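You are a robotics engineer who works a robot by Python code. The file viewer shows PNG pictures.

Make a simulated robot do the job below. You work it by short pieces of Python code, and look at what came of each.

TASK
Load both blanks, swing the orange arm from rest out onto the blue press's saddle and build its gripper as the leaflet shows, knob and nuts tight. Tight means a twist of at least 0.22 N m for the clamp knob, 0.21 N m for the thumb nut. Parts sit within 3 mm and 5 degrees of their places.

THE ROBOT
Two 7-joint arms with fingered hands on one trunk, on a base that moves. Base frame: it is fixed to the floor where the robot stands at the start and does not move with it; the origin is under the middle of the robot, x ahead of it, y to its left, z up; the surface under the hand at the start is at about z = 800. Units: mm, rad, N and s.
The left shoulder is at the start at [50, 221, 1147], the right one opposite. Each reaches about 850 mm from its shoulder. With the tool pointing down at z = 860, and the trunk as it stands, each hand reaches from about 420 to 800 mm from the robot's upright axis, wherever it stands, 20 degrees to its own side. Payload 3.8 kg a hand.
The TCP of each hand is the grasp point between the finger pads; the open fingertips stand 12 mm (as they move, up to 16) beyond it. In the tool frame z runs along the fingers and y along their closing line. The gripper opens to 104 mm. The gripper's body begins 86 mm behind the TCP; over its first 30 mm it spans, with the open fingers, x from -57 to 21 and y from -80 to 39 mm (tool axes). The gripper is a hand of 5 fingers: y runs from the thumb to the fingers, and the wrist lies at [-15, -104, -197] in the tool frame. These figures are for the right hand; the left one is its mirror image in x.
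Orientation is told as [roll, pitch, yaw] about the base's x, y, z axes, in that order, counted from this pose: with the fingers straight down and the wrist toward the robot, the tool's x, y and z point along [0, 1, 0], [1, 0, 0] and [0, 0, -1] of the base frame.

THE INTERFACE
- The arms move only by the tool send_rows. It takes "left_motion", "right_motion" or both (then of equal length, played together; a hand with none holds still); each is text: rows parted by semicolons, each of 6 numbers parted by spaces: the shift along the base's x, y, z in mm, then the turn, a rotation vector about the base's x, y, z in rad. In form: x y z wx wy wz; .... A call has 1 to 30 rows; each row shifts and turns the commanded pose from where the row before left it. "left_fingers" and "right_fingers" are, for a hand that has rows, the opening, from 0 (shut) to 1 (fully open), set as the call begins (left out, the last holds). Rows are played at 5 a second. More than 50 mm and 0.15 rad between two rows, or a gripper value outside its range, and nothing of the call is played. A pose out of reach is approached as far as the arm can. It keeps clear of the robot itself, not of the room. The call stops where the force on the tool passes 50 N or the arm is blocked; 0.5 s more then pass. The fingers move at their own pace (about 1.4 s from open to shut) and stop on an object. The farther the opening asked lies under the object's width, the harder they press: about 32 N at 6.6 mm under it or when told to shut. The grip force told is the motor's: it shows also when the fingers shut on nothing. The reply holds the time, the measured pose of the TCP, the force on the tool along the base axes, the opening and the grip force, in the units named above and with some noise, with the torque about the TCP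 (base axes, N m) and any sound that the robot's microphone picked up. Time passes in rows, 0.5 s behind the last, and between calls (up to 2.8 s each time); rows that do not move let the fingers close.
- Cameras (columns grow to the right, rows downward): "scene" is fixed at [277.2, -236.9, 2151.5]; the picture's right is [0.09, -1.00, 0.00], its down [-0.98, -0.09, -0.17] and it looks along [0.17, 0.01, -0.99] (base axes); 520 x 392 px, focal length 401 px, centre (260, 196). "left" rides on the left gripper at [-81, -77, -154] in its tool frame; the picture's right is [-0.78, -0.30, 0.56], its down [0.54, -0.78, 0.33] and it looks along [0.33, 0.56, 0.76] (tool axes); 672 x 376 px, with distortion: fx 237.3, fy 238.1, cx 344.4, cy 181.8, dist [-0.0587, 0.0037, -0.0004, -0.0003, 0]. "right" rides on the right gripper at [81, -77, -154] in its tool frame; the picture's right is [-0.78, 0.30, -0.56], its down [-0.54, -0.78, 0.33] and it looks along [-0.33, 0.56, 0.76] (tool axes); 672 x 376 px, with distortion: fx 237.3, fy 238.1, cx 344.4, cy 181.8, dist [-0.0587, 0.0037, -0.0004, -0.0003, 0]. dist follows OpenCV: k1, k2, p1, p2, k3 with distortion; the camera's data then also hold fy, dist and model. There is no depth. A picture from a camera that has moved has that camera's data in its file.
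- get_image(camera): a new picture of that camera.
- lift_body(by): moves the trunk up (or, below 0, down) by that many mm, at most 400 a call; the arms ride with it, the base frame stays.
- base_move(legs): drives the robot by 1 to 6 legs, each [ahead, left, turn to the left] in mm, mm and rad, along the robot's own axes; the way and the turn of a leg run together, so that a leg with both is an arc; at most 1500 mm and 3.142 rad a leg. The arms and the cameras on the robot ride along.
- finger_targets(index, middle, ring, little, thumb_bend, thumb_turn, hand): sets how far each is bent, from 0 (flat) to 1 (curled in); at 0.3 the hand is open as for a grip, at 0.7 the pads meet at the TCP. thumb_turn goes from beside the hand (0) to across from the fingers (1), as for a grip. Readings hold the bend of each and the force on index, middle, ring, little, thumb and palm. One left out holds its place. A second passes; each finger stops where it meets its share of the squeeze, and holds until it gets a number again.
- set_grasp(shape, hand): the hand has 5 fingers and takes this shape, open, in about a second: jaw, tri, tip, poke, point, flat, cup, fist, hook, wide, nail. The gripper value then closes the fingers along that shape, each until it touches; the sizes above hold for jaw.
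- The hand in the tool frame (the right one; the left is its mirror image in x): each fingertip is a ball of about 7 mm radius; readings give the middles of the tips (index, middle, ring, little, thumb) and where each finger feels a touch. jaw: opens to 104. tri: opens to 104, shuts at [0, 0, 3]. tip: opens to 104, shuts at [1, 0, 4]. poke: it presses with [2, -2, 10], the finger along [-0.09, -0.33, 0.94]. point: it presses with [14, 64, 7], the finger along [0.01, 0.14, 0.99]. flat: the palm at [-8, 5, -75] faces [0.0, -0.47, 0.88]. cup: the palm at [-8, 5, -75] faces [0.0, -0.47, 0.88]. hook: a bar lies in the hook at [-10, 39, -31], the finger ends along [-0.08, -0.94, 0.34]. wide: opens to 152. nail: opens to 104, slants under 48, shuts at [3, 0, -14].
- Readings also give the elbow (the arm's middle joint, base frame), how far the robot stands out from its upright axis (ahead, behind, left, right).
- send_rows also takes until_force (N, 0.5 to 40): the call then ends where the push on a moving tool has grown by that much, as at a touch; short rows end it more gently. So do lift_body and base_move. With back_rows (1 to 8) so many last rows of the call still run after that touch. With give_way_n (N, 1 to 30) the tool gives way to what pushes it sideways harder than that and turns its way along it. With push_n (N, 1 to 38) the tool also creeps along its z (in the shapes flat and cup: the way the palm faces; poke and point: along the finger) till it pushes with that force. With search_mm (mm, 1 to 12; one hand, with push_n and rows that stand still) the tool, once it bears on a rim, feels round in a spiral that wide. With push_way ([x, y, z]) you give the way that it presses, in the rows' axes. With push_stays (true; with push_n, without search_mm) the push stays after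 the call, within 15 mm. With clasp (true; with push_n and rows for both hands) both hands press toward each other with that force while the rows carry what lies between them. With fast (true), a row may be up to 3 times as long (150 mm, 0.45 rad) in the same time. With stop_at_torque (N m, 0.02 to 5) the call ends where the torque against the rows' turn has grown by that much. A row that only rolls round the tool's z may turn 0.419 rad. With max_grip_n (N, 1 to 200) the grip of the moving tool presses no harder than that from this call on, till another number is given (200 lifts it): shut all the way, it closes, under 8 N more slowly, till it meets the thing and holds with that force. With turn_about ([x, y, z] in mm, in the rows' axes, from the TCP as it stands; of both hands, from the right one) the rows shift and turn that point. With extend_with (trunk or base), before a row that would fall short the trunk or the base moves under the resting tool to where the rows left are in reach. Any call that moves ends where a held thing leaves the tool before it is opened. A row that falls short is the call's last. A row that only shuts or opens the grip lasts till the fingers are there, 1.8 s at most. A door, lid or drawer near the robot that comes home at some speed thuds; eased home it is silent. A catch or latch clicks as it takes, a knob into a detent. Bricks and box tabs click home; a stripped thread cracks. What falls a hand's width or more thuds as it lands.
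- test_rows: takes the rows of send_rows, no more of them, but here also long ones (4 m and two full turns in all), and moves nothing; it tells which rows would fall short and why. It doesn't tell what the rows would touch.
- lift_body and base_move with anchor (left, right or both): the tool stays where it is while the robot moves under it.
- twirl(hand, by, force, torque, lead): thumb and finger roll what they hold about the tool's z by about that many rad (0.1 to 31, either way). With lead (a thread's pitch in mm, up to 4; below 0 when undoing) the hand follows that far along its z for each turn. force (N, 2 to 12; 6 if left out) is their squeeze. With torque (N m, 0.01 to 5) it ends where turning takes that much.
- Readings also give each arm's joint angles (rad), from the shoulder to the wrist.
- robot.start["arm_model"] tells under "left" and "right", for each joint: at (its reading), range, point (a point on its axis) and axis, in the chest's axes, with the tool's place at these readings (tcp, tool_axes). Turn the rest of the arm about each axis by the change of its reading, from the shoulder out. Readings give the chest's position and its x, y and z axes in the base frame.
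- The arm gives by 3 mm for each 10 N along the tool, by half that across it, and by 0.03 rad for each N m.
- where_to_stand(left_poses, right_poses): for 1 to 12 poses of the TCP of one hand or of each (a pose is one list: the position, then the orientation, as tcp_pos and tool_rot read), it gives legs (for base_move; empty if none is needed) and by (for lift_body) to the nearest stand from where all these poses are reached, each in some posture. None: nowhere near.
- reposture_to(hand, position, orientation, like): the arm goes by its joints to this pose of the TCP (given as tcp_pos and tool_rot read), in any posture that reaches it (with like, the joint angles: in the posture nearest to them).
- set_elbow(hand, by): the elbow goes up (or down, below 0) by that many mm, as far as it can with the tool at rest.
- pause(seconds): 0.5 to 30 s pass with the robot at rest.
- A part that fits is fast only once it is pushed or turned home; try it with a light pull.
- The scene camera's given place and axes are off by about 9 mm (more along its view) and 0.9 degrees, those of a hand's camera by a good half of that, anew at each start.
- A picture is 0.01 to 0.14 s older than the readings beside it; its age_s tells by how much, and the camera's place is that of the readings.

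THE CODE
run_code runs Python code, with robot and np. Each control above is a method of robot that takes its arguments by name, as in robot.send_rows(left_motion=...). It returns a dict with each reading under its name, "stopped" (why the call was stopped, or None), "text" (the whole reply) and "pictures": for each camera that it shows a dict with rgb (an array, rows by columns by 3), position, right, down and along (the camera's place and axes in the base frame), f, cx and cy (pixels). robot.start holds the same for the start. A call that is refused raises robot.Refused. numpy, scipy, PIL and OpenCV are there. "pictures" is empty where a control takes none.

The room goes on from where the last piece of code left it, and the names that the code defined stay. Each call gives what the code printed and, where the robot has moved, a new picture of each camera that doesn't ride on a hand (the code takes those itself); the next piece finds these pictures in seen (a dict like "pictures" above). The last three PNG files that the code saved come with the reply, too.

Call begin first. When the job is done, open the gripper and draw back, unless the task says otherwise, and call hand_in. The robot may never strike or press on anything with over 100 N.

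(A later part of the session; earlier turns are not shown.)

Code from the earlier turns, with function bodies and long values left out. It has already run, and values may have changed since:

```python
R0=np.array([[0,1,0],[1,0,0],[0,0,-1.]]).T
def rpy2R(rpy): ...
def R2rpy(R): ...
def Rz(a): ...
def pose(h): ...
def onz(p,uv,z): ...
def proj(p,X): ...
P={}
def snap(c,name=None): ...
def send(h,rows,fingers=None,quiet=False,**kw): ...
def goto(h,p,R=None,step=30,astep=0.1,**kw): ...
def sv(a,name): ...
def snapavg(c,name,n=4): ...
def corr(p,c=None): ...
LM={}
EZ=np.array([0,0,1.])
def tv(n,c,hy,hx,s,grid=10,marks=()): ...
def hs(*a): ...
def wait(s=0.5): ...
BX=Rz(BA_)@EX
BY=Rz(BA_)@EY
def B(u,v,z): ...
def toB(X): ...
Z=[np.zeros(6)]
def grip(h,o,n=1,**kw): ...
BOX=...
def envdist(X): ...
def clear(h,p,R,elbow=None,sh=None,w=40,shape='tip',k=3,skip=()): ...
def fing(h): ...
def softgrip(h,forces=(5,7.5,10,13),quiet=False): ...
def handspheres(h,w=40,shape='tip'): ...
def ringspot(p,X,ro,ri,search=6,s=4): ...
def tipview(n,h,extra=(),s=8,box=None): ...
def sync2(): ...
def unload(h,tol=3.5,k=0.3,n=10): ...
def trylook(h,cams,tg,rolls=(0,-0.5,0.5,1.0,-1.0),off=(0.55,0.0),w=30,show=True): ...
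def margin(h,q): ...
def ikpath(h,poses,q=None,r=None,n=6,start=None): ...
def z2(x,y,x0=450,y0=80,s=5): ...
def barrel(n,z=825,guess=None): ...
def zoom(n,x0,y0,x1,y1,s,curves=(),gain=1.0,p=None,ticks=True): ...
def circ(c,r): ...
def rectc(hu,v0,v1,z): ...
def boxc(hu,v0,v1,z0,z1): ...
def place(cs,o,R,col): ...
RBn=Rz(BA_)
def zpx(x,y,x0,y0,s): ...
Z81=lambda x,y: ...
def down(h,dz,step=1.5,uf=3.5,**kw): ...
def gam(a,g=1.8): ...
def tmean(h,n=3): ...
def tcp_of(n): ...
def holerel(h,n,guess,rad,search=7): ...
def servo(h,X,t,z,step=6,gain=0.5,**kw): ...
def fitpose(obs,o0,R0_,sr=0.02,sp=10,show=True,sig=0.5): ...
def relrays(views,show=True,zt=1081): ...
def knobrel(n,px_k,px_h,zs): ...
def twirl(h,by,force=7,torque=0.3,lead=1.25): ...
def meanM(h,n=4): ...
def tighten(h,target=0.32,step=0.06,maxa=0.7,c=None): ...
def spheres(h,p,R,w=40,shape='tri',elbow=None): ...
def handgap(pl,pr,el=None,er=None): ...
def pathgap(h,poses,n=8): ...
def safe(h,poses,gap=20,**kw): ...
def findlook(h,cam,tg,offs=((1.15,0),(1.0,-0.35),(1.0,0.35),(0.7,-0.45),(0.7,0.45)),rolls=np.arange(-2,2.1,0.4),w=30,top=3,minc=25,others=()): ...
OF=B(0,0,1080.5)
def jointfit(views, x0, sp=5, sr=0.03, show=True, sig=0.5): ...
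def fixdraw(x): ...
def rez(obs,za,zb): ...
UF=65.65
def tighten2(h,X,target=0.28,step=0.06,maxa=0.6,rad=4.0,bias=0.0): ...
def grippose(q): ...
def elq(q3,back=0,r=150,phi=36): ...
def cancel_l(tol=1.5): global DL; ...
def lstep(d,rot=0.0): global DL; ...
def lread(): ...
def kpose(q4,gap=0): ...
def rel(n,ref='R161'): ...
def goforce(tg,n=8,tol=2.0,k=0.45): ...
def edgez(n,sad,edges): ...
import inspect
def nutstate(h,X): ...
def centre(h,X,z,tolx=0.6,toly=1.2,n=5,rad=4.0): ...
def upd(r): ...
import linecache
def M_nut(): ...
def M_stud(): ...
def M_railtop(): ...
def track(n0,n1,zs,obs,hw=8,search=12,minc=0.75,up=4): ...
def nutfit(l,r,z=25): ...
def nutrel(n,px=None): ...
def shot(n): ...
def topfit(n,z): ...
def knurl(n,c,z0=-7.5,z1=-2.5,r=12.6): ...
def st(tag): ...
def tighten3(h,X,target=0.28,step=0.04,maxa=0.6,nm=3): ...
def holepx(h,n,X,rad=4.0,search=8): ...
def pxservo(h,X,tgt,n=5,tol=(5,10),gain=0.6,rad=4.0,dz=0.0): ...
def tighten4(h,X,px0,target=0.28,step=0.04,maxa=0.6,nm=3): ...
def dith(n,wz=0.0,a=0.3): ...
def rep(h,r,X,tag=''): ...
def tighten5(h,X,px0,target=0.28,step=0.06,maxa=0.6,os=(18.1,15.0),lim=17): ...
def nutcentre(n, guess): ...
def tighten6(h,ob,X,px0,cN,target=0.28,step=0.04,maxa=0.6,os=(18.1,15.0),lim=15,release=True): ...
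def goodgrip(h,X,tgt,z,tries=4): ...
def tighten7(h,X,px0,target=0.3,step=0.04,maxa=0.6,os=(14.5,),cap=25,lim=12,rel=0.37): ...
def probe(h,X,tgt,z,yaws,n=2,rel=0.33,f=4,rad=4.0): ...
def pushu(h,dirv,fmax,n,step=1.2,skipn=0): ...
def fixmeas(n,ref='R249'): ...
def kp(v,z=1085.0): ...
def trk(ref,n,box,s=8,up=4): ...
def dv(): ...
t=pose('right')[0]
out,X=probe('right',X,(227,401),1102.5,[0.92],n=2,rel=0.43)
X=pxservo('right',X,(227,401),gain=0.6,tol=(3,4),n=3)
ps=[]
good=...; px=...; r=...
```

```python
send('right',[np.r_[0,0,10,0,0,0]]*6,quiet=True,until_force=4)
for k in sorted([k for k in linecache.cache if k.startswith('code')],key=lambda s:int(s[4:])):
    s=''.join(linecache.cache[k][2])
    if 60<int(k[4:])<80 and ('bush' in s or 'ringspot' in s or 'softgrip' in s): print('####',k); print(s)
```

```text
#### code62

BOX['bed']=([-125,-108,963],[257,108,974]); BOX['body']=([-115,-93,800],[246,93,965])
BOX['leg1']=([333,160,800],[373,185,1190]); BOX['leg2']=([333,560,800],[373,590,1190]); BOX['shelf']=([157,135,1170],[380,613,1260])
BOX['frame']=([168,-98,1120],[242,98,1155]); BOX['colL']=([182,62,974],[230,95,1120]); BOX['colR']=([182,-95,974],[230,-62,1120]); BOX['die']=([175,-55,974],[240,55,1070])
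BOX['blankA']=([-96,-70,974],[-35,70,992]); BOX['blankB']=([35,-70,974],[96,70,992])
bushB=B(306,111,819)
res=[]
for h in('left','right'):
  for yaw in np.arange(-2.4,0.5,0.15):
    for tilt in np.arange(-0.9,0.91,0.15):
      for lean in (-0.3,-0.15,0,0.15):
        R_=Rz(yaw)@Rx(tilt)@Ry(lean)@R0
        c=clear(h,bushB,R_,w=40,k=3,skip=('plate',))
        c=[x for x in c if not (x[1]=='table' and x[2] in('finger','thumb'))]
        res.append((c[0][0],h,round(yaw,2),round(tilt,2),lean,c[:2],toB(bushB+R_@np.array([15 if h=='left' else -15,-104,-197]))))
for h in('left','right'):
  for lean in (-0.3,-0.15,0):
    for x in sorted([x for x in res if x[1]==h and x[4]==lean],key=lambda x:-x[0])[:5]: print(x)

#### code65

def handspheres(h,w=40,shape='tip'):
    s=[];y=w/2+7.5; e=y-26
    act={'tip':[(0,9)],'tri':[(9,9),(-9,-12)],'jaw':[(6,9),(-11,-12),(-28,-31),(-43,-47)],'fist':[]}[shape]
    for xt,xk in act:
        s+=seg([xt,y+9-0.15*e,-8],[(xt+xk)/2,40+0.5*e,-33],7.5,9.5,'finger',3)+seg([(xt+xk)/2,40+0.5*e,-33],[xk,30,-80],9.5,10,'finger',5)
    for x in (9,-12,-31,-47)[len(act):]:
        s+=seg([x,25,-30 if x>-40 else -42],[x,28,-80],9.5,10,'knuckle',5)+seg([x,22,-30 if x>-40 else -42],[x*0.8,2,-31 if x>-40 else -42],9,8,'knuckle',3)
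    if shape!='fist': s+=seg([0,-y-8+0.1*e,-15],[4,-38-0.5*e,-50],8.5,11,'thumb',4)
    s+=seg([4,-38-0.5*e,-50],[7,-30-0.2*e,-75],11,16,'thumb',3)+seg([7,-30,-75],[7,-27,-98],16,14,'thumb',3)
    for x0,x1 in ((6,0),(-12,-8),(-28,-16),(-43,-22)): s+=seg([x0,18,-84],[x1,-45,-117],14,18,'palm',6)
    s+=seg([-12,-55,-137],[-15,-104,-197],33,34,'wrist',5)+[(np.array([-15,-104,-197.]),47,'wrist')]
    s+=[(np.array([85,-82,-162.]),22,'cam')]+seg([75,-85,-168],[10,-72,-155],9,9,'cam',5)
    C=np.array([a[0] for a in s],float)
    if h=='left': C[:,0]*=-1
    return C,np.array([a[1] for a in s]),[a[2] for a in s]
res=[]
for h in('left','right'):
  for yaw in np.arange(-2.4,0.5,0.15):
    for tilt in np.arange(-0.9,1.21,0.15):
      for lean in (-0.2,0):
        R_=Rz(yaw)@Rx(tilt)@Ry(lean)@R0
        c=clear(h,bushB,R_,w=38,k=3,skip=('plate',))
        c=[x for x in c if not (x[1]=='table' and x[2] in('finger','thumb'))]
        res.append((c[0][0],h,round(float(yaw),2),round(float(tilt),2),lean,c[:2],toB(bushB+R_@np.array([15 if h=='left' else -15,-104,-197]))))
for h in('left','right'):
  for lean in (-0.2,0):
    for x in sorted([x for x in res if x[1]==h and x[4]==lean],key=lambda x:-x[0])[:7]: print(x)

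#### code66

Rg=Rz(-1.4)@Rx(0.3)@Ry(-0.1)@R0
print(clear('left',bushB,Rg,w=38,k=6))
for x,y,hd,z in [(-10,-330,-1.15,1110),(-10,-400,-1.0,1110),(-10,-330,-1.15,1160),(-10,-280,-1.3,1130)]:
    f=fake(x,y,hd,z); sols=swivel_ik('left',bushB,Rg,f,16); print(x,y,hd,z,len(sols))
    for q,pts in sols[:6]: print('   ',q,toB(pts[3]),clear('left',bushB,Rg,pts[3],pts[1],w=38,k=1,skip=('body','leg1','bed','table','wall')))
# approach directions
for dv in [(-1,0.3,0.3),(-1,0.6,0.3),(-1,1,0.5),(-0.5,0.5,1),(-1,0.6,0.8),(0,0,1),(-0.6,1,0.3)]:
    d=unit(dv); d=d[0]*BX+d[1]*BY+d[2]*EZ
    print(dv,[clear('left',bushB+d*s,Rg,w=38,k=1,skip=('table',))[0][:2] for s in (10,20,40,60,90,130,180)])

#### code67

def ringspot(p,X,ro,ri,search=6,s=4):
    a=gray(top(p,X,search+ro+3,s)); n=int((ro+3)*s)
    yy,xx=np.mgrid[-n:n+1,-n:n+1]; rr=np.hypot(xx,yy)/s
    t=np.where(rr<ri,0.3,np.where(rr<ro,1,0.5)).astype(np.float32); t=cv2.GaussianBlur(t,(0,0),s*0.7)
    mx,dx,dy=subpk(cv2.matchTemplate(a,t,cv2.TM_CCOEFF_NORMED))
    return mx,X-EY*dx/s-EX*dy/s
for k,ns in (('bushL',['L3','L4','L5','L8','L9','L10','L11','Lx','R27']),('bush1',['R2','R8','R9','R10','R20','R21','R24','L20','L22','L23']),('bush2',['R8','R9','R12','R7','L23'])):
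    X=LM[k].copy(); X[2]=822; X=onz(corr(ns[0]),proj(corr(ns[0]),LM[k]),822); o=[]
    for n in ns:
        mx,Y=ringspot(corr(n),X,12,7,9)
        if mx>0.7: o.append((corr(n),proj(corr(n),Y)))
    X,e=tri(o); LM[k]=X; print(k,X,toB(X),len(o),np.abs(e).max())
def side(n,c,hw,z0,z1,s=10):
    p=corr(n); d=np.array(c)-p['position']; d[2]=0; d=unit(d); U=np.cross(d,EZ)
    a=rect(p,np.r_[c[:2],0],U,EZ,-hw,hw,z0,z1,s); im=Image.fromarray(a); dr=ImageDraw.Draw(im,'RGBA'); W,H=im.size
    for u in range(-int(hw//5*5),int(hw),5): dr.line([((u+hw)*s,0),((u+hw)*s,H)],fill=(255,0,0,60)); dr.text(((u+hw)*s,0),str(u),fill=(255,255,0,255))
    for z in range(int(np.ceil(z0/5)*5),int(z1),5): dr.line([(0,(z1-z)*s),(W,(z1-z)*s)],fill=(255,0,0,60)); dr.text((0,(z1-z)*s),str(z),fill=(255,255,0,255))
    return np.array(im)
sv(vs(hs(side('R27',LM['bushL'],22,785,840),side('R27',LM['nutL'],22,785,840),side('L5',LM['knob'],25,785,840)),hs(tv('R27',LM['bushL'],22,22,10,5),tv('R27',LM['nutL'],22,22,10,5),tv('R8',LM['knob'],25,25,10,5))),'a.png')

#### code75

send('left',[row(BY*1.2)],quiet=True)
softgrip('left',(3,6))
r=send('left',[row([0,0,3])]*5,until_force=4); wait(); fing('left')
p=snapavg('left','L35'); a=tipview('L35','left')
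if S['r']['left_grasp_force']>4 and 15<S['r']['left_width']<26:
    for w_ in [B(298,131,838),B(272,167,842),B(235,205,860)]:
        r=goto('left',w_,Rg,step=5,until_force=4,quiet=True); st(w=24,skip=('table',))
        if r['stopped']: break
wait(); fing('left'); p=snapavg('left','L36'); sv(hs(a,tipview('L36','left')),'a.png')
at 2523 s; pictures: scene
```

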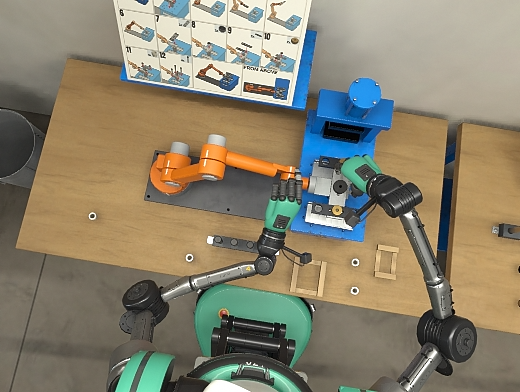

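```python
BOX['cradle1']=None; del BOX['cradle1']
RG=Rz(0.6)@R0; N=LM['bush1'].copy(); N[2]=822
safe('right',[(B(-60,-110,1175),RG),(np.r_[N[0]+20,N[1]-40,1100],RG)],w=46,shape='tip')
upd(robot.set_grasp(shape='tri',hand='right')); grip('right',0.37,n=6)
path=[(np.r_[N[:2],868],RG),(np.r_[N[:2],821],RG)]; q,pts,mm=ikpath('right',path); print(mm,clear('right',*path[1],pts[3],pts[1],w=38,shape='tri',k=4))
safe('right',path[:1],w=38)
def ringrel(h,n,guess,search=7):
    snapavg(h,n,3); t,R=pose(h); mx,X=ringspot(corr(n),np.array(guess,float),12,6.8,search); print(n,'score %.2f'%mx,'ring',X,'in tool',R.T@(X-t),'t',t); return X,t
X,t=ringrel('right','R260',N,9); fing('right')
sv(hs(tv('R260',np.r_[t[:2],822],25,25,10,marks=[(t[0],t[1],0,12),(X[0],X[1],0,6.8)]),P['R260']['rgb']),'a.png')
```

```text
hand gap (86, 'finger', 'finger')
right [ 440.7 -553.7 1176.1] elbow [75.6, -742.0, 1263.3] [(92, 'railN', 'finger'), (101, 'knob', 'finger')]
right [ 340.6 -608.2 1099. ] elbow [-54.9, -767.5, 1353.2] [(87, 'railN', 'finger'), (125, 'xbar', 'finger')]
0.4058023631968868 [(24, 'body', 'finger'), (36, 'table', 'finger'), (56, 'bed', 'palm'), (94, 'blankA', 'finger')]
hand gap (172, 'cam', 'cam')
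Traceback (most recent call last):
  File "code328", line 6, in <module>
    safe('right',path[:1],w=38)
    ~~~~^^^^^^^^^^^^^^^^^^^^^^^
  File "code182", line 19, in safe
    return _safe0(h,poses,**kw)
  File "code51", line 5, in safe
    if min(c)[0]<minc: raise Abort(f'clearance {c}')
                       ^^^^^^^^^^^^^^^^^^^^^^^^^^^^^
Abort: clearance [(10, 'bed', 'finger')]
at 2530 s; pictures: scene
```

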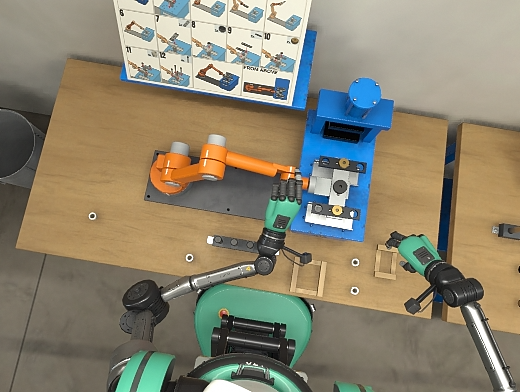

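```python
def yawscan(h,p,yaws,w=38,shape='tri',H=200,skip=('table',)):
    for y in yaws:
        R=Rz(y)@R0; q,pts,mm=ikpath(h,[(p+EZ*H,R),(p,R)])
        if q is None: print(round(y,1),None); continue
        c=min([clear(h,p+EZ*z,R,w=w,shape=shape,k=1,skip=skip)[0] for z in np.arange(0,H,20)]); c2=clear(h,p,R,pts[3],pts[1],w=w,shape=shape,k=2,skip=skip)
        print(round(y,1),'margin %.2f'%mm,'wrist-shoulder %.0f'%np.linalg.norm(pts[1]-(p+R@np.array([-15 if h=='right' else 15,-104,-197]))),c,c2)
yawscan('right',np.r_[LM['bush1'][:2],821],np.arange(-0.6,1.6,0.3))
yawscan('right',np.r_[LM['bush2'][:2],821],np.arange(-0.6,1.6,0.3))
```

```text
-0.6 margin 0.11 wrist-shoulder 402 (29, 'bed', 'finger') [(47, 'body', 'finger'), (58, 'bed', 'palm')]
-0.3 margin 0.12 wrist-shoulder 401 (18, 'bed', 'finger') [(36, 'body', 'finger'), (57, 'bed', 'palm')]
0.0 margin 0.15 wrist-shoulder 408 (9, 'bed', 'finger') [(27, 'body', 'finger'), (56, 'bed', 'palm')]
0.3 margin 0.23 wrist-shoulder 422 (10, 'bed', 'finger') [(24, 'body', 'finger'), (57, 'bed', 'palm')]
0.6 margin 0.33 wrist-shoulder 442 (8, 'bed', 'finger') [(24, 'body', 'finger'), (56, 'bed', 'palm')]
0.9 margin 0.41 wrist-shoulder 465 (12, 'bed', 'knuckle') [(25, 'body', 'finger'), (52, 'bed', 'palm')]
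1.2 margin 0.43 wrist-shoulder 489 (1, 'bed', 'knuckle') [(18, 'body', 'knuckle'), (47, 'bed', 'palm')]
1.5 margin 0.45 wrist-shoulder 512 (-3, 'bed', 'knuckle') [(10, 'body', 'knuckle'), (42, 'bed', 'palm')]
-0.6 None
-0.3 None
0.0 None
0.3 None
0.6 margin 0.08 wrist-shoulder 393 (97, 'bed', 'finger') [(110, 'body', 'finger'), (113, 'bed', 'knuckle')]
0.9 margin 0.18 wrist-shoulder 414 (86, 'bed', 'knuckle') [(102, 'body', 'knuckle'), (105, 'bed', 'knuckle')]
1.2 margin 0.29 wrist-shoulder 435 (83, 'bed', 'knuckle') [(97, 'body', 'knuckle'), (102, 'bed', 'knuckle')]
1.5 margin 0.39 wrist-shoulder 454 (87, 'bed', 'knuckle') [(98, 'body', 'knuckle'), (103, 'bed', 'palm')]
at 2530 s; pictures: none, as the robot has not moved
```

```python
o_=N-25*BX-15*BY
safe('right',[(np.r_[o_[:2],1020],RG),(np.r_[o_[:2],880],RG),(np.r_[N[:2],862],RG)],w=38)
def ringrel(h,n,guess,search=7):
    snapavg(h,n,3); t,R=pose(h); mx,X=ringspot(corr(n),np.array(guess,float),12,6.8,search); print(n,'score %.2f'%mx,'ring',X,'in tool',R.T@(X-t),'t',t); return X,t
X,t=ringrel('right','R260',N,9); fing('right')
sv(hs(tv('R260',np.r_[t[:2],822],25,25,10,marks=[(t[0],t[1],0,12),(X[0],X[1],0,6.8)]),P['R260']['rgb']),'a.png')
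```

```text
hand gap (159, 'cam', 'finger')
right [ 293.1 -583.5 1020.3] elbow [-56.2, -766.3, 1364.2] [(83, 'bed', 'finger'), (86, 'body', 'finger')]
right [ 295.2 -581.7  879.4] elbow [-19.4, -765.7, 1275.2] [(45, 'bed', 'finger'), (52, 'body', 'finger')]
right [ 321.1 -567.8  862.8] elbow [-3.5, -761.5, 1243.1] [(23, 'bed', 'finger'), (23, 'body', 'finger')]
R260 score 0.94 ring [ 318.82 -569.04  822.  ] in tool [ 0.26 -2.58 40.8 ] t [ 321.1 -567.8  862.8]
right w 38.4 g 0.1 ff [0.0, 0.1, 0.1, 0.0, 0.0, 0.0] tips [[7.5, 25.9, 3.9], [-9.0, 24.9, 4.5], [0.2, -26.7, 3.3]] F [-0.5, 0.1, 0.5] M [0.01, -0.02, -0.01]
at 2534 s; pictures: scene, a.png
```

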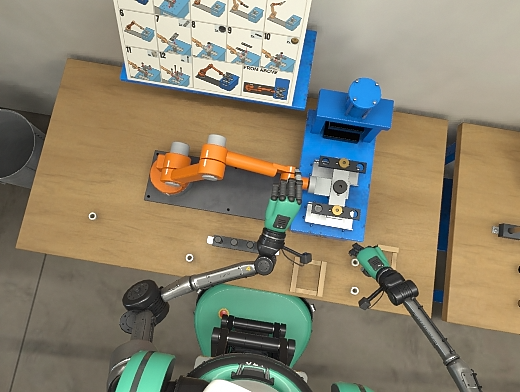

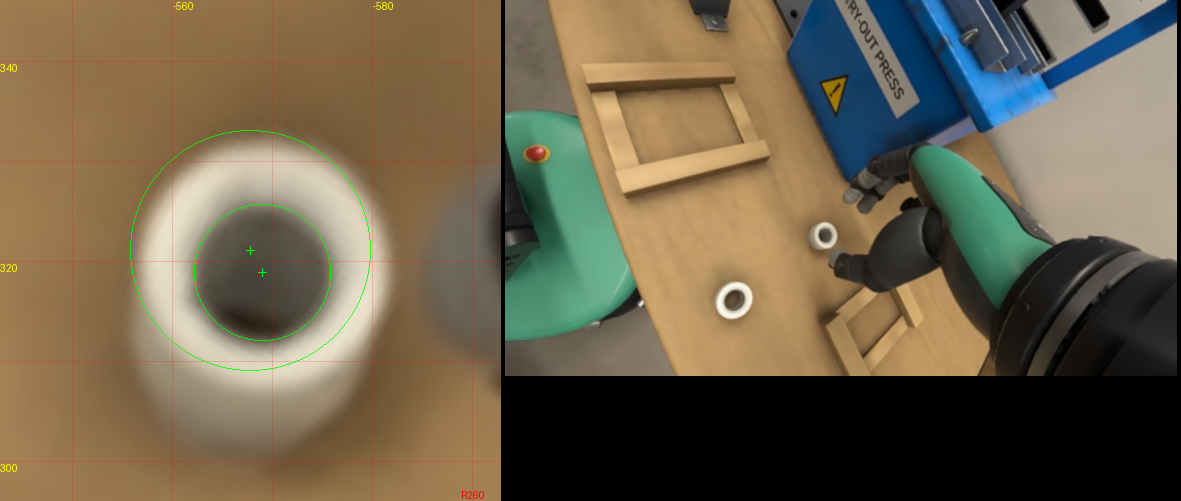

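```python
def ringdown(h,X,z,off=(-0.3,0.8),n=3,zmid=None,top=822):
    t,R=pose(h)
    for zz in ([zmid] if zmid else [])+[z]:
        d=np.r_[(X-R@np.r_[off,0]-t)[:2]*0.8,zz-t[2]]; k=max(1,int(np.ceil(abs(d[2])/4)))
        send(h,[np.r_[d/k,0,0,0]]*k,quiet=True,until_force=3); wait(0.6); X,t=ringrel(h,'tmp',X,5); R=pose(h)[1]
    for i in range(n):
        e=(R.T@(X-t))[:2]-off
        if np.abs(e).max()<0.9 and abs(t[2]-z)<1.3: break
        send(h,[np.r_[(R@np.r_[e,0])[:2]*0.6,(z-t[2])*0.5,0,0,0]],quiet=True); wait(0.6); X,t=ringrel(h,'tmp',X,5); R=pose(h)[1]
    return X,t
X,t=ringdown('right',X,821,zmid=840)
snapavg('right','R261'); sv(hs(tv('R261',np.r_[t[:2],822],28,28,9,marks=[(t[0],t[1],0,12.5)]),tipview('R261','right',s=5,box=50)),'a.png')
```

```text
tmp score 0.92 ring [ 319.15 -568.47  822.  ] in tool [ 1.5   1.89 17.3 ] t [ 318.4 -570.8  839.3]
tmp score 0.86 ring [ 319.44 -567.29  822.  ] in tool [ 1.07  1.63 -1.3 ] t [ 318.7 -569.1  820.7]
tmp score 0.87 ring [ 319.45 -567.32  822.  ] in tool [ 1.19  1.6  -1.2 ] t [ 318.8 -569.2  820.8]
tmp score 0.87 ring [ 317.44 -566.59  822.  ] in tool [ 0.35  0.04 -1.  ] t [ 317.6 -566.9  821. ]
at 2541 s; pictures: scene, a.png
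```

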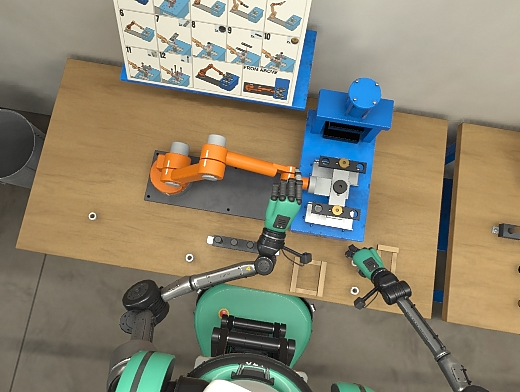

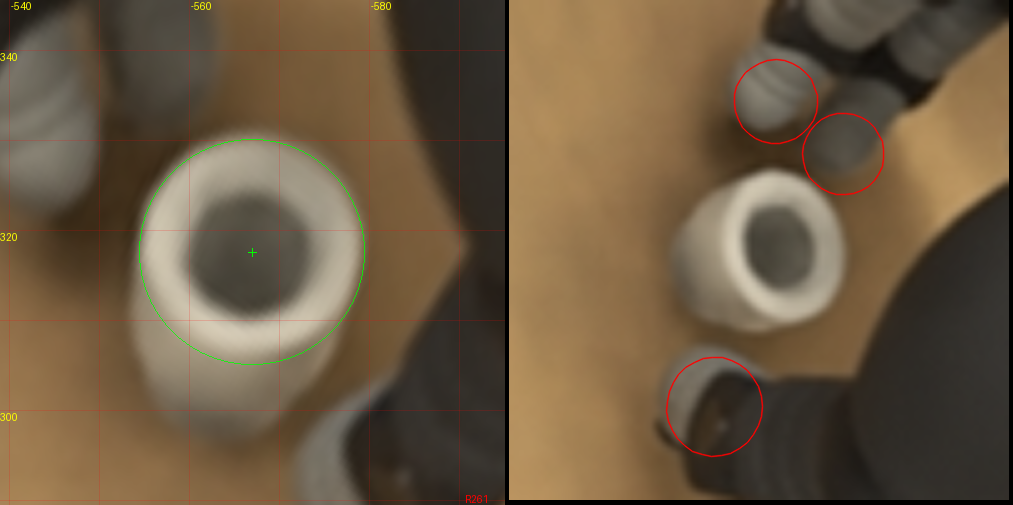

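```python
grip('right',0.3,n=2,max_grip_n=3); softgrip('right',(3,4.5,6.5))
X,t=ringrel('right','R262',X,5); dzb=822-t[2]
send('right',[np.r_[0,0,4,0,0,0]]*6,quiet=True); wait(0.6); fing('right')
t,R=pose('right'); X,t=ringrel('right','R263',t+EZ*dzb,5)
sv(hs(*[zoom(n,305,185,385,265,7,gain=1.3) for n in('R261','R262','R263')]),'a.png')
```

```text
right w 18.5 g 6.4 ff [2.7, 3.9, 0.1, 0.0, 5.7, 0.0] tips [[8.9, 14.2, 4.0], [-7.9, 16.7, 3.8], [0.8, -18.5, 2.6]] F [-0.3, 0.69, 0.76] M [-0.01, -0.03, -0.02] right_touch=[[4.9, 9.7, 4.0], [-5.3, 11.9, 3.9], None, None, [-0.3, -12.1, 3.3]]
R262 score 0.81 ring [ 317.25 -566.67  822.  ] in tool [ 0.69 -0.07 -1.2 ] t [ 317.7 -567.2  820.8]
right w 18.5 g 6.4 ff [2.8, 3.8, 0.0, 0.1, 5.7, 0.1] tips [[8.9, 14.2, 4.0], [-7.9, 16.7, 3.8], [0.8, -18.5, 2.6]] F [0.03, -0.29, -0.07] M [0.01, 0.03, -0.01] right_touch=[[5.5, 10.7, 4.1], [-5.9, 11.8, 4.4], None, None, [0.3, -12.1, 3.3]]
R263 score 0.73 ring [ 318.71 -567.73  846.2 ] in tool [-1.01  1.26 -1.2 ] t [ 317.1 -567.6  845. ]
at 2548 s; pictures: scene, a.png
```

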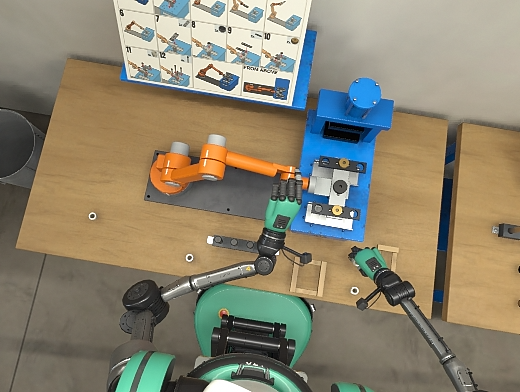

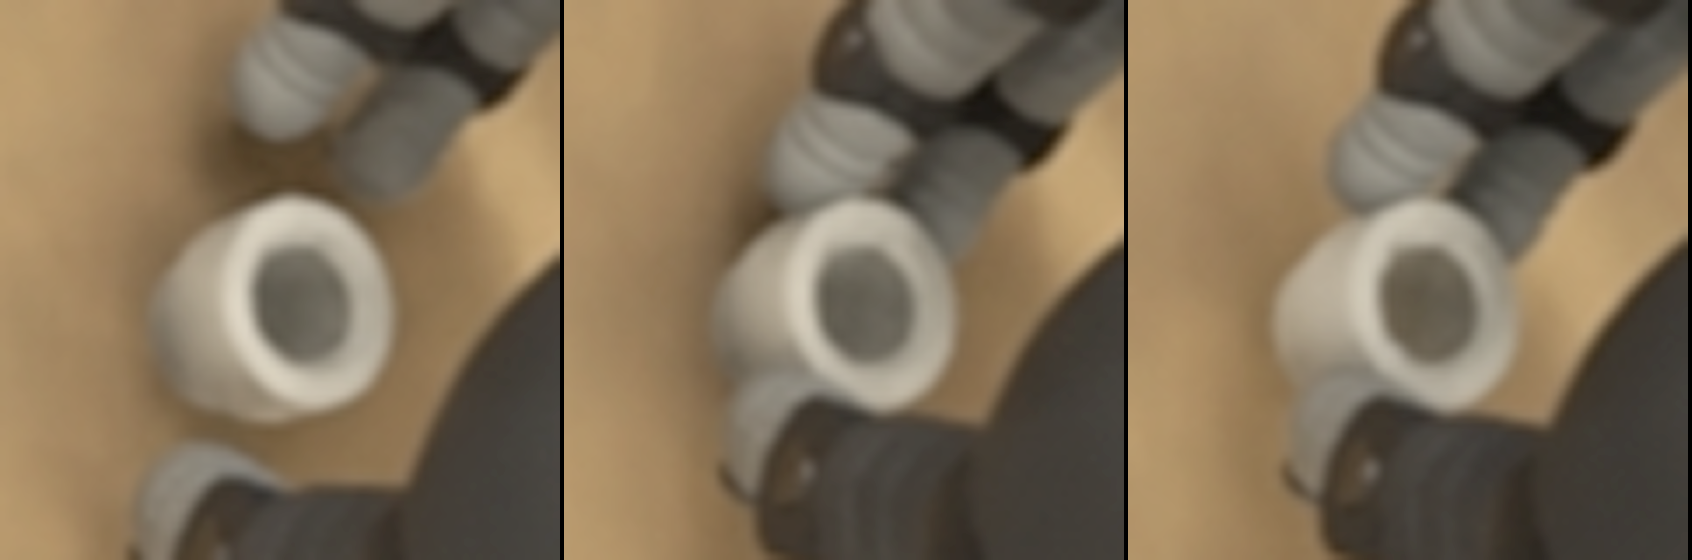

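```python
def toolpic(n):
    p=corr(n); raw=P[n]; h=raw['cam']; sx=-1 if h=='left' else 1
    al=np.array([-0.33*sx,0.56,0.76]); rt=np.array([-0.78,0.30*sx,-0.56*sx]); dn=np.array([-0.54*sx,-0.78,0.33])
    q=dict(raw); q['position']=np.array([81.*sx,-77,-154]); q['right'],q['down'],q['along']=TC[h].T; q['position']=TCP_[h]
    return corr(q)
# mean camera mount from many pictures paired with readings
TC={};TCP_={}
for h in('left','right'):
    Rs=[];ps=[]
    for i in range(6):
        r=robot.get_image(camera=h); p=r['pictures'][h]; upd(r); t,R=pose(h)
        Rs.append(R.T@np.array([p['right'],p['down'],p['along']]).T); ps.append(R.T@(np.array(p['position'])-t))
    U,_,Vt=np.linalg.svd(np.mean(Rs,0)); TC[h]=U@Vt; TCP_[h]=np.mean(ps,0); print(h,TCP_[h],np.std(ps,0),TC[h].T)
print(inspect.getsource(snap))
```

```text
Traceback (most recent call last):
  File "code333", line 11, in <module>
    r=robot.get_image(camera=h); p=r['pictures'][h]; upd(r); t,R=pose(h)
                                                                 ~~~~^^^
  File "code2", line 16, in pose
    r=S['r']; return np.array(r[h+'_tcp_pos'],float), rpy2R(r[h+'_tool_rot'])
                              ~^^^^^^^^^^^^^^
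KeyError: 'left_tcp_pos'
at 2548 s; pictures: none, as the robot has not moved
```

```python
print([k for k in r])
r=wait(0.5); print(list(r['pictures']))
for h in('left','right'):
    Rs=[];ps=[]
    for i in range(4):
        r=wait(0.5); p=snap(h); t,R=pose(h)
        Rs.append(R.T@np.array([p['right'],p['down'],p['along']]).T); ps.append(R.T@(np.array(p['position'])-t))
    U,_,Vt=np.linalg.svd(np.mean(Rs,0)); TC[h]=U@Vt; TCP_[h]=np.mean(ps,0); print(h,TCP_[h],np.std(ps,0),np.round(TC[h].T,4).tolist())
print(robot.start['pictures'].keys())
for h in('left','right'):
    p=robot.start['pictures'][h]; t=np.array(robot.start[h+'_tcp_pos']); R=rpy2R(robot.start[h+'_tool_rot']); print(R.T@(np.array(p['position'])-t),np.round((R.T@np.array([p['right'],p['down'],p['along']]).T).T,4).tolist())
```

```text
['stopped', 'text', 'taken', 'pictures']
[]
left [ -82.06  -76.54 -154.21] [0. 0. 0.] [[-0.7752, -0.2966, 0.5578], [0.5357, -0.7767, 0.3314], [0.335, 0.5557, 0.7609]]
right [  80.13  -75.   -152.9 ] [0. 0. 0.] [[-0.777, 0.2966, -0.5553], [-0.5356, -0.7749, 0.3356], [-0.3307, 0.5582, 0.761]]
dict_keys(['scene', 'right', 'left'])
[ -82.94  -78.17 -153.17] [[-0.7757, -0.2971, 0.5567], [0.536, -0.776, 0.3326], [0.3332, 0.5564, 0.7613]]
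[  79.63  -74.73 -152.67] [[-0.7758, 0.2981, -0.5561], [-0.5362, -0.7762, 0.3318], [-0.3326, 0.5556, 0.7621]]
at 2552 s; pictures: scene
```

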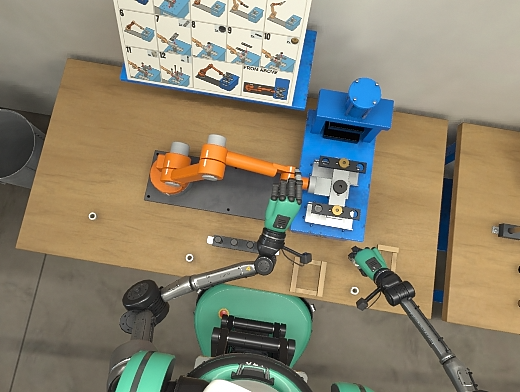

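```python
for h,sx in(('left',-1),('right',1)):
    M_=np.array([[-0.776,0.297*sx,-0.556*sx],[-0.536*sx,-0.776,0.333],[-0.333*sx,0.556,0.761]]).T; U,_,Vt=np.linalg.svd(M_); TC[h]=U@Vt; TCP_[h]=np.array([81.*sx,-77,-154])
def toolpic(n):
    q=dict(P[n]); h=q['cam']; q['right'],q['down'],q['along']=TC[h].T; q['position']=TCP_[h]; return corr(q)
def intool(n,px,z): return onz(toolpic(n),px,z)
print('nut neutral right',intool('R263',zpx(221,401,310,160,6),-1),' left',intool('L230',zpx(188,430,310,160,6),-1))
print('bush',intool('R263',zpx(1428-1128,303,305,185,7),-1.2))
def occl(cam,tg,hold=None,skip=(),n=40,margin=14):
    # clearance of the sight line from fixtures and the working hand, ignoring the last 'margin' mm
    L=np.linalg.norm(tg-cam); X_=np.array([cam+(tg-cam)*s for s in np.linspace(0.1,1-margin/L,n)])
    D_=envdist(X_); c=min([(round(float(d.min()),1),k) for k,d in D_.items() if k not in skip])
    if hold:
        h,p,R=hold; C,rad,nm=handspheres(h,26,'tri'); Y=p+C@R.T; d=np.linalg.norm(X_[:,None]-Y[None],axis=2)-rad; i=d.min(0).argmin(); c=min(c,(round(float(d.min()),1),nm[i]))
    return c
def obssearch(ob,h,hole,yaw,cams,zt=1093,ztcp=1112,skip=('railF','railN','xbar'),top=4,others=None):
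    tg=B(hole[0],hole[1],zt); work=(B(hole[0],hole[1],ztcp),Rz(yaw)@R0); res=[]
    others=others or [work,(work[0]+EZ*45,work[1]),(work[0]-EZ*12,work[1])]
    for cam in cams:
        c=B(*cam); oc=occl(c,tg,(h,)+work,skip=skip)
        if oc[0]<5: continue
        import io,contextlib
        with contextlib.redirect_stdout(io.StringIO()): ps=findlook(ob,c,tg,others=others,top=0,minc=28,rolls=np.arange(-2,2.1,0.5))
        if ps:
            g=min(handgap(ps[0],o)[0] if ob=='left' else handgap(o,ps[0])[0] for o in others)
            res.append((round(np.linalg.norm(c-tg)),cam,oc,clear(ob,*ps[0],w=40,shape='tri',k=1)[0],g,ps[0]))
    res.sort(key=lambda a:a[0])
    for r_ in res[:top]: print(r_[:5],toB(r_[5][0]),R2rpy(r_[5][1]))
    return res
import time; t0=time.time()
cams=[(u,v,z) for (u,v) in[(-130,-10),(-130,-40),(-140,30),(-60,110),(-20,120),(10,120),(-100,-90),(-130,-70)] for z in(1125,1150)]
resFm=obssearch('left','right',(UF,-47.5),0.7,cams,top=8); print(time.time()-t0)
```

```text
nut neutral right [ 0.02 -0.06 -1.  ]  left [-0.66 -1.75 -1.  ]
bush [-1.19 -0.8  -1.2 ]
(174, (-100, -90, 1125), (23.6, 'thumb'), (31, 'nutN', 'wrist'), 31) [  18.79   47.54 1181.36] [ 0.42 -1.39 -0.05]
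(198, (-130, -40, 1125), (26.5, 'knob'), (44, 'railN', 'cam'), 70) [   5.77   86.16 1168.08] [ 0.46 -1.27 -0.18]
(200, (-130, -70, 1125), (26.1, 'thumb'), (40, 'railN', 'thumb'), 46) [  -8.04   73.12 1154.14] [ 0.88 -0.78 -0.33]
(202, (-130, -10, 1125), (16.4, 'nutN'), (41, 'railN', 'wrist'), 64) [  34.61   59.04 1190.91] [ 0.77 -1.39 -0.85]
(204, (-130, -40, 1150), (25.6, 'thumb'), (60, 'railN', 'cam'), 59) [  11.38   83.26 1181.99] [ 0.53 -1.14 -0.25]
(204, (-60, 110, 1125), (5.5, 'knob'), (36, 'o_wr', 'cam'), 55) [ 114.1    79.9  1195.65] [ 1.18 -0.9  -1.6 ]
(205, (-130, -70, 1150), (23.0, 'thumb'), (49, 'nutN', 'thumb'), 49) [   6.32   59.61 1178.7 ] [-0.1  -1.29  0.35]
(207, (-130, -10, 1150), (20.3, 'knob'), (55, 'nutN', 'cam'), 56) [  41.45   56.12 1199.39] [ 0.58 -1.28 -0.67]
5.937477350234985
at 2552 s; pictures: none, as the robot has not moved
```

```python
BT=np.array([-1.0,-0.6,-1.2])   # bush top centre in the tool frame
RH=Rz(0.7)@R0; HOLE=(UF,-47.5)
safe('right',[(np.r_[o_[:2],880],RG),(np.r_[o_[:2],1040],RG),(np.array([350,-610,1160.]),RG),(B(20,-110,1170),RH),(B(HOLE[0],HOLE[1]+1,1145),RH)],w=22)
pO=resFm[1][5]
safe('left',[(pO[0]+np.array([-20,40,30]),pO[1]),pO],w=44,shape='tip',gap=30)
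goto('right',B(HOLE[0],HOLE[1]+1,1088.5+22+5)-RH@BT,RH,step=6,until_force=3,quiet=True); wait(0.6); fing('right')
snapavg('right','R264',4); snapavg('left','L264',4)
def M_bush(): return [circ((0,0,22),12.5),circ((0,0,22),6.8),circ((0,0,8),12.5),circ((0,0,0),10)]
def bushview(n,h,hole,hw,s,gain=1.4,draw=True,bt=None,hh=None):
    t,R=pose(h); c=proj(corr(n),B(hole[0],hole[1],1098)).astype(int); hh=hh or hw; x0,y0=max(c[0]-hw,0),max(c[1]-hh,0)
    cur=place(M_bush(),t+R@(BT if bt is None else bt)-EZ*22,RBn,(0,255,0))+place(M_railtop(),OF+RBn@np.array([hole[0],0,0]),RBn,(255,0,0))
    print(n,'zoom',(x0,y0,s)); return zoom(n,x0,y0,min(x0+2*hw,672),min(y0+2*hh,376),s,cur if draw else (),gain=gain),(x0,y0,s)
a,zA=bushview('R264','right',HOLE,45,8,draw=False,hh=60); b,zB=bushview('L264','right',HOLE,45,8,draw=False)
sv(hs(a,b),'a.png'); sv(hs(bushview('R264','right',HOLE,45,8,hh=60)[0],bushview('L264','right',HOLE,45,8)[0]),'b.png')
```

```text
hand gap (150, 'finger', 'finger')
right [ 295.8 -581.9  879.6] elbow [-21.0, -765.5, 1277.2] [(45, 'bed', 'finger'), (56, 'body', 'finger')]
right [ 293.9 -581.6 1039. ] elbow [-60.3, -764.6, 1372.2] [(101, 'bed', 'finger'), (102, 'railN', 'finger')]
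right [ 349.8 -611.9 1159.8] elbow [-44.5, -765.6, 1353.8] [(118, 'railN', 'finger'), (152, 'xbar', 'finger')]
right [ 521.4 -558.1 1171.9] elbow [148.3, -694.9, 1251.9] [(86, 'railF', 'finger'), (98, 'knob', 'finger')]
right [ 568.1 -499.6 1143.6] elbow [189.9, -647.6, 1243.3] [(40, 'cyl', 'knuckle'), (41, 'nutF', 'finger')]
hand gap (95, 'finger', 'cam')
left [ 500.3 -324.3 1196.8] elbow [151.7, -70.2, 1078.2] [(66, 'o_wr', 'thumb'), (72, 'nutN', 'cam')]
left [ 516.3 -362.7 1169.1] elbow [176.6, -96.1, 1106.7] [(44, 'railN', 'thumb'), (45, 'o_fl', 'thumb')]
right w 18.6 g 5.8 ff [2.3, 4.7, 0.0, 0.0, 6.0, 0.1] tips [[8.4, 14.3, 3.8], [-8.5, 16.0, 4.3], [1.0, -17.3, 2.3]] F [0.33, -0.05, -0.06] M [0.01, 0.02, -0.01] right_touch=[[4.2, 9.9, 4.1], [-6.4, 11.8, 4.1], None, None, [-1.6, -11.7, 3.0]]
R264 zoom (np.int64(291), np.int64(171), 8)
L264 zoom (np.int64(529), np.int64(134), 8)
R264 zoom (np.int64(291), np.int64(171), 8)
L264 zoom (np.int64(529), np.int64(134), 8)
at 2565 s; pictures: scene, a.png, b.png
```

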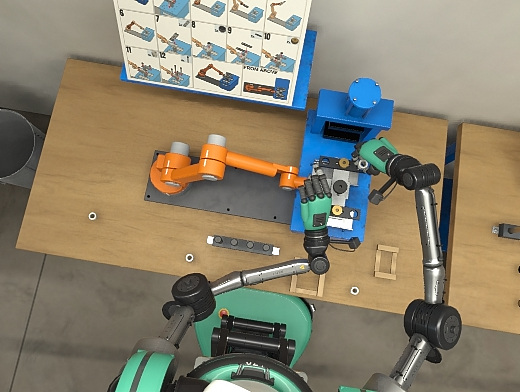

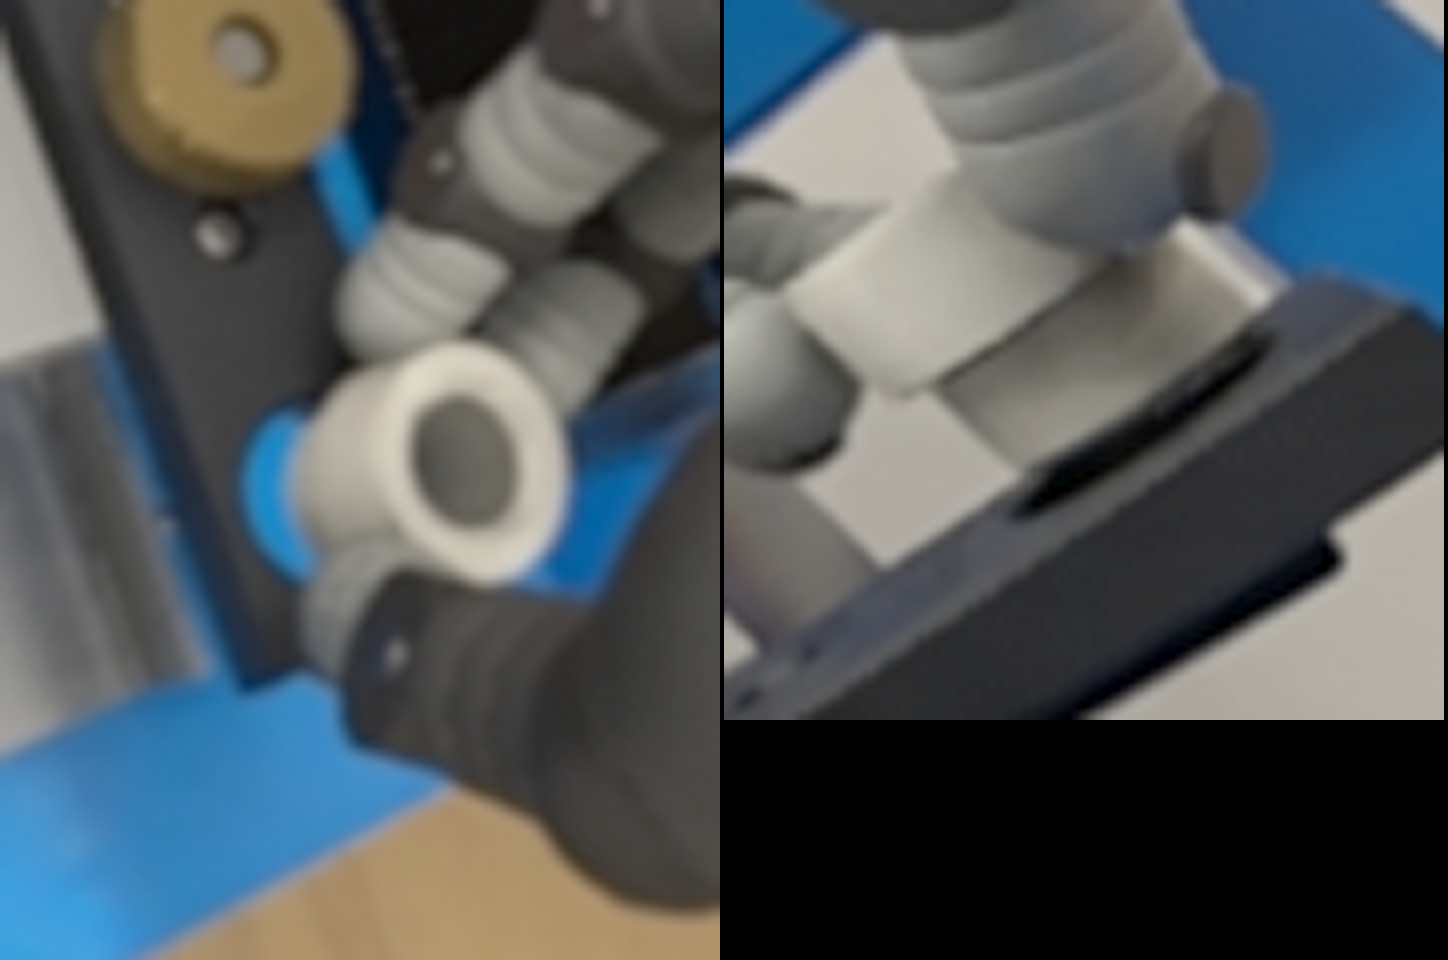

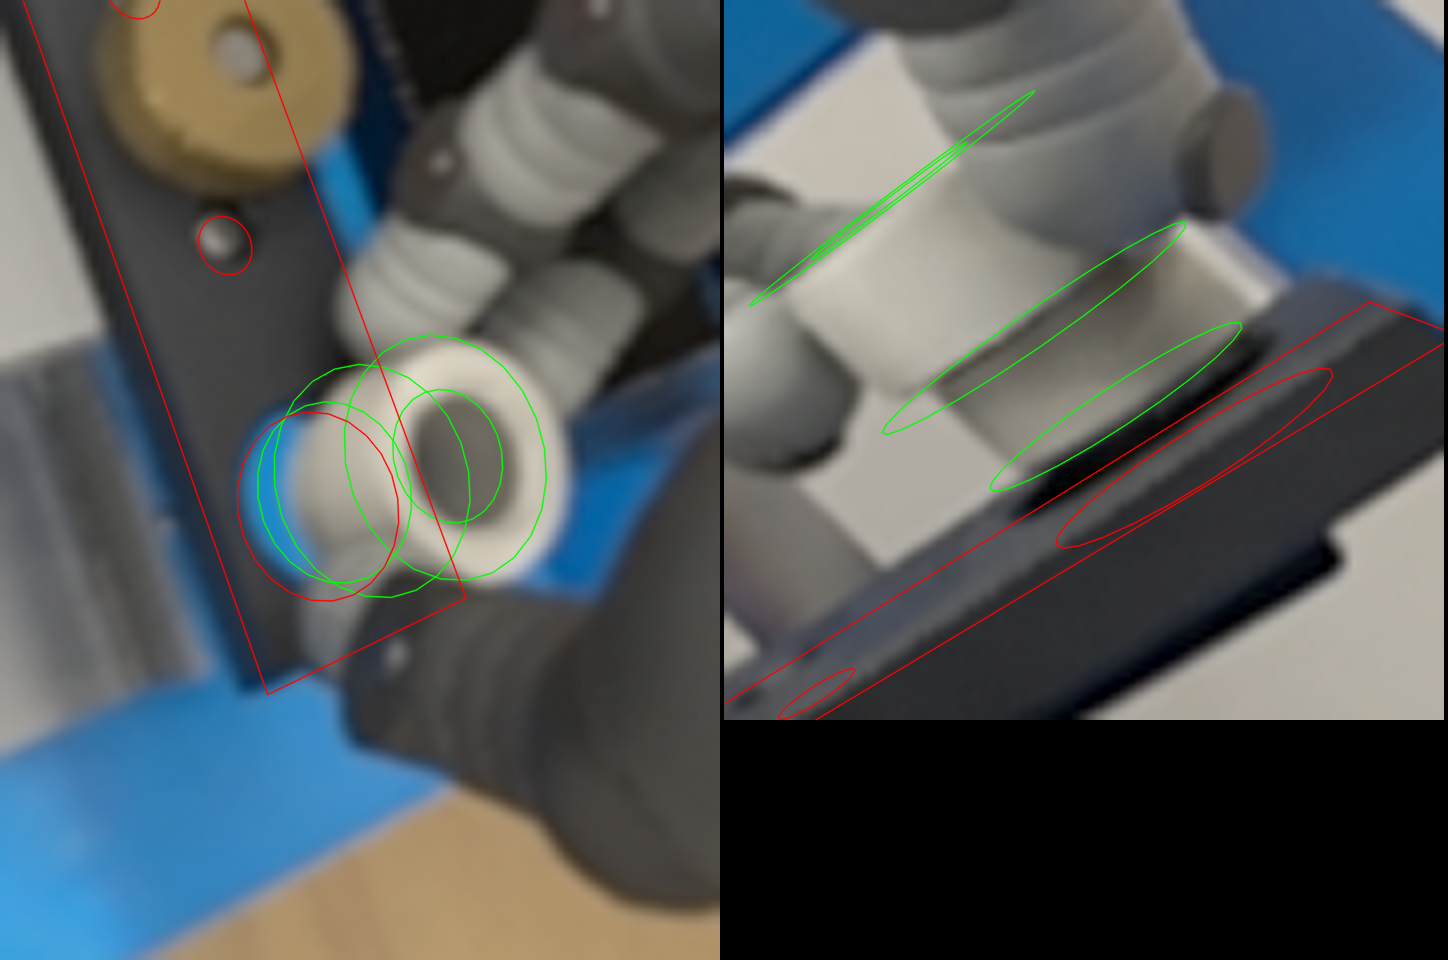

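```python
FR_=[((UF,0,24.5),(243,52)),((UF,-16,8),(222,232)),((UF-14.5,-64,0),(242,690)),((UF-10.7,-47.5,8),(243,492)),(((UF-14.5,-60,8),(UF-14.5,10,8)),(135,330))]
FL_=[((UF,-47.5,8),(417,428)),((UF,-16,8),(53,678)),((UF-14.5,-64,8),(688,308)),((UF+14.5,-64,8),(588,272))]
BR_=[((0,0,22),(465,460))]; BL_=[((0,0,0),(416,388)),((0,0,8),(321,306))]
x=jointfit([('R264',zA,FR_,BR_),('L264',zB,FL_,BL_)],(UF,-47.5,12),sr=0.02)
```

```text
part at [ 67.42 -49.64  10.98] offset [ 1.77 -2.14 -1.02] +- [0.83 0.24 0.29] rot mrad [ 2.77  4.69 -0.  ] +- [15.75 19.83 20.  ] 
 cam shifts [array([-0.79, -1.78,  0.05]), array([ 1.8 , -0.29, -2.08])] res [ 0.2 -0.2  0.2 -0.7 -1.1 -1.4  0.1  3.  -1.  -0.2 -0.3  0.2  0.8 -0.3 -0.7 -0.9 -0.3  1.1  0.5 -0.6 -0.5  0.8  0.2]
at 2565 s; pictures: none, as the robot has not moved
```

```python
def mkfit(views,x0,rigid):
    # views: (cam,ref,zs,fix obs,part obs); rigid[i]: None to track each part point, or (px,hw) of one patch
    def fit(tag,show=False):
        V=[]
        for (c,ref,zs,fo,po),rg in zip(views,rigid):
            n=c[0].upper()+tag; snapavg(c,n,4)
            f=track(ref,n,zs,fo,hw=7,search=10,minc=0.8)
            if rg is None: pp=track(ref,n,zs,po,hw=9,search=10,minc=0.6)
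            else:
                c_=track(ref,n,zs,[(0,rg[0])],hw=rg[1],search=14,minc=0.5); dd=np.array(c_[0][1])-rg[0]; pp=[(a,tuple(np.array(b)+dd)) for a,b in po]
            V.append((n,zs,f,pp))
        x=jointfit(V,x0,sr=0.02,show=show); print('offset',x[:3],'tilt',(x[3:5]*1000).round(),'pts',[len(v[2]) for v in V]); return x
    return fit
FR_.pop(3)
fitb=mkfit([('right','R264',zA,FR_,BR_),('left','L264',zB,FL_,BL_)],(UF,-47.5,8),[None,((200,320),12)])
x=fitb('265')
for i in range(3):
    if np.abs(x[:2]).max()<0.6: break
    send('right',[np.r_[-(BX*x[0]+BY*x[1])*0.75,0,0,0]],quiet=True); wait(0.6); x=fitb('265')
sv(hs(zoom('R265',zA[0],zA[1],zA[0]+90,zA[1]+120,8,gain=1.4),zoom('L265',zB[0],zB[1],zB[0]+90,zB[1]+90,8,gain=1.4)),'a.png')
```

```text
offset [ 1.92 -2.05  2.91] tilt [-13.   4.] pts [4, 4]
offset [ 0.75 -1.21  2.24] tilt [-28.   3.] pts [4, 4]
offset [ 0.05 -0.45  2.67] tilt [-26.   3.] pts [4, 4]
at 2567 s; pictures: scene, a.png
```

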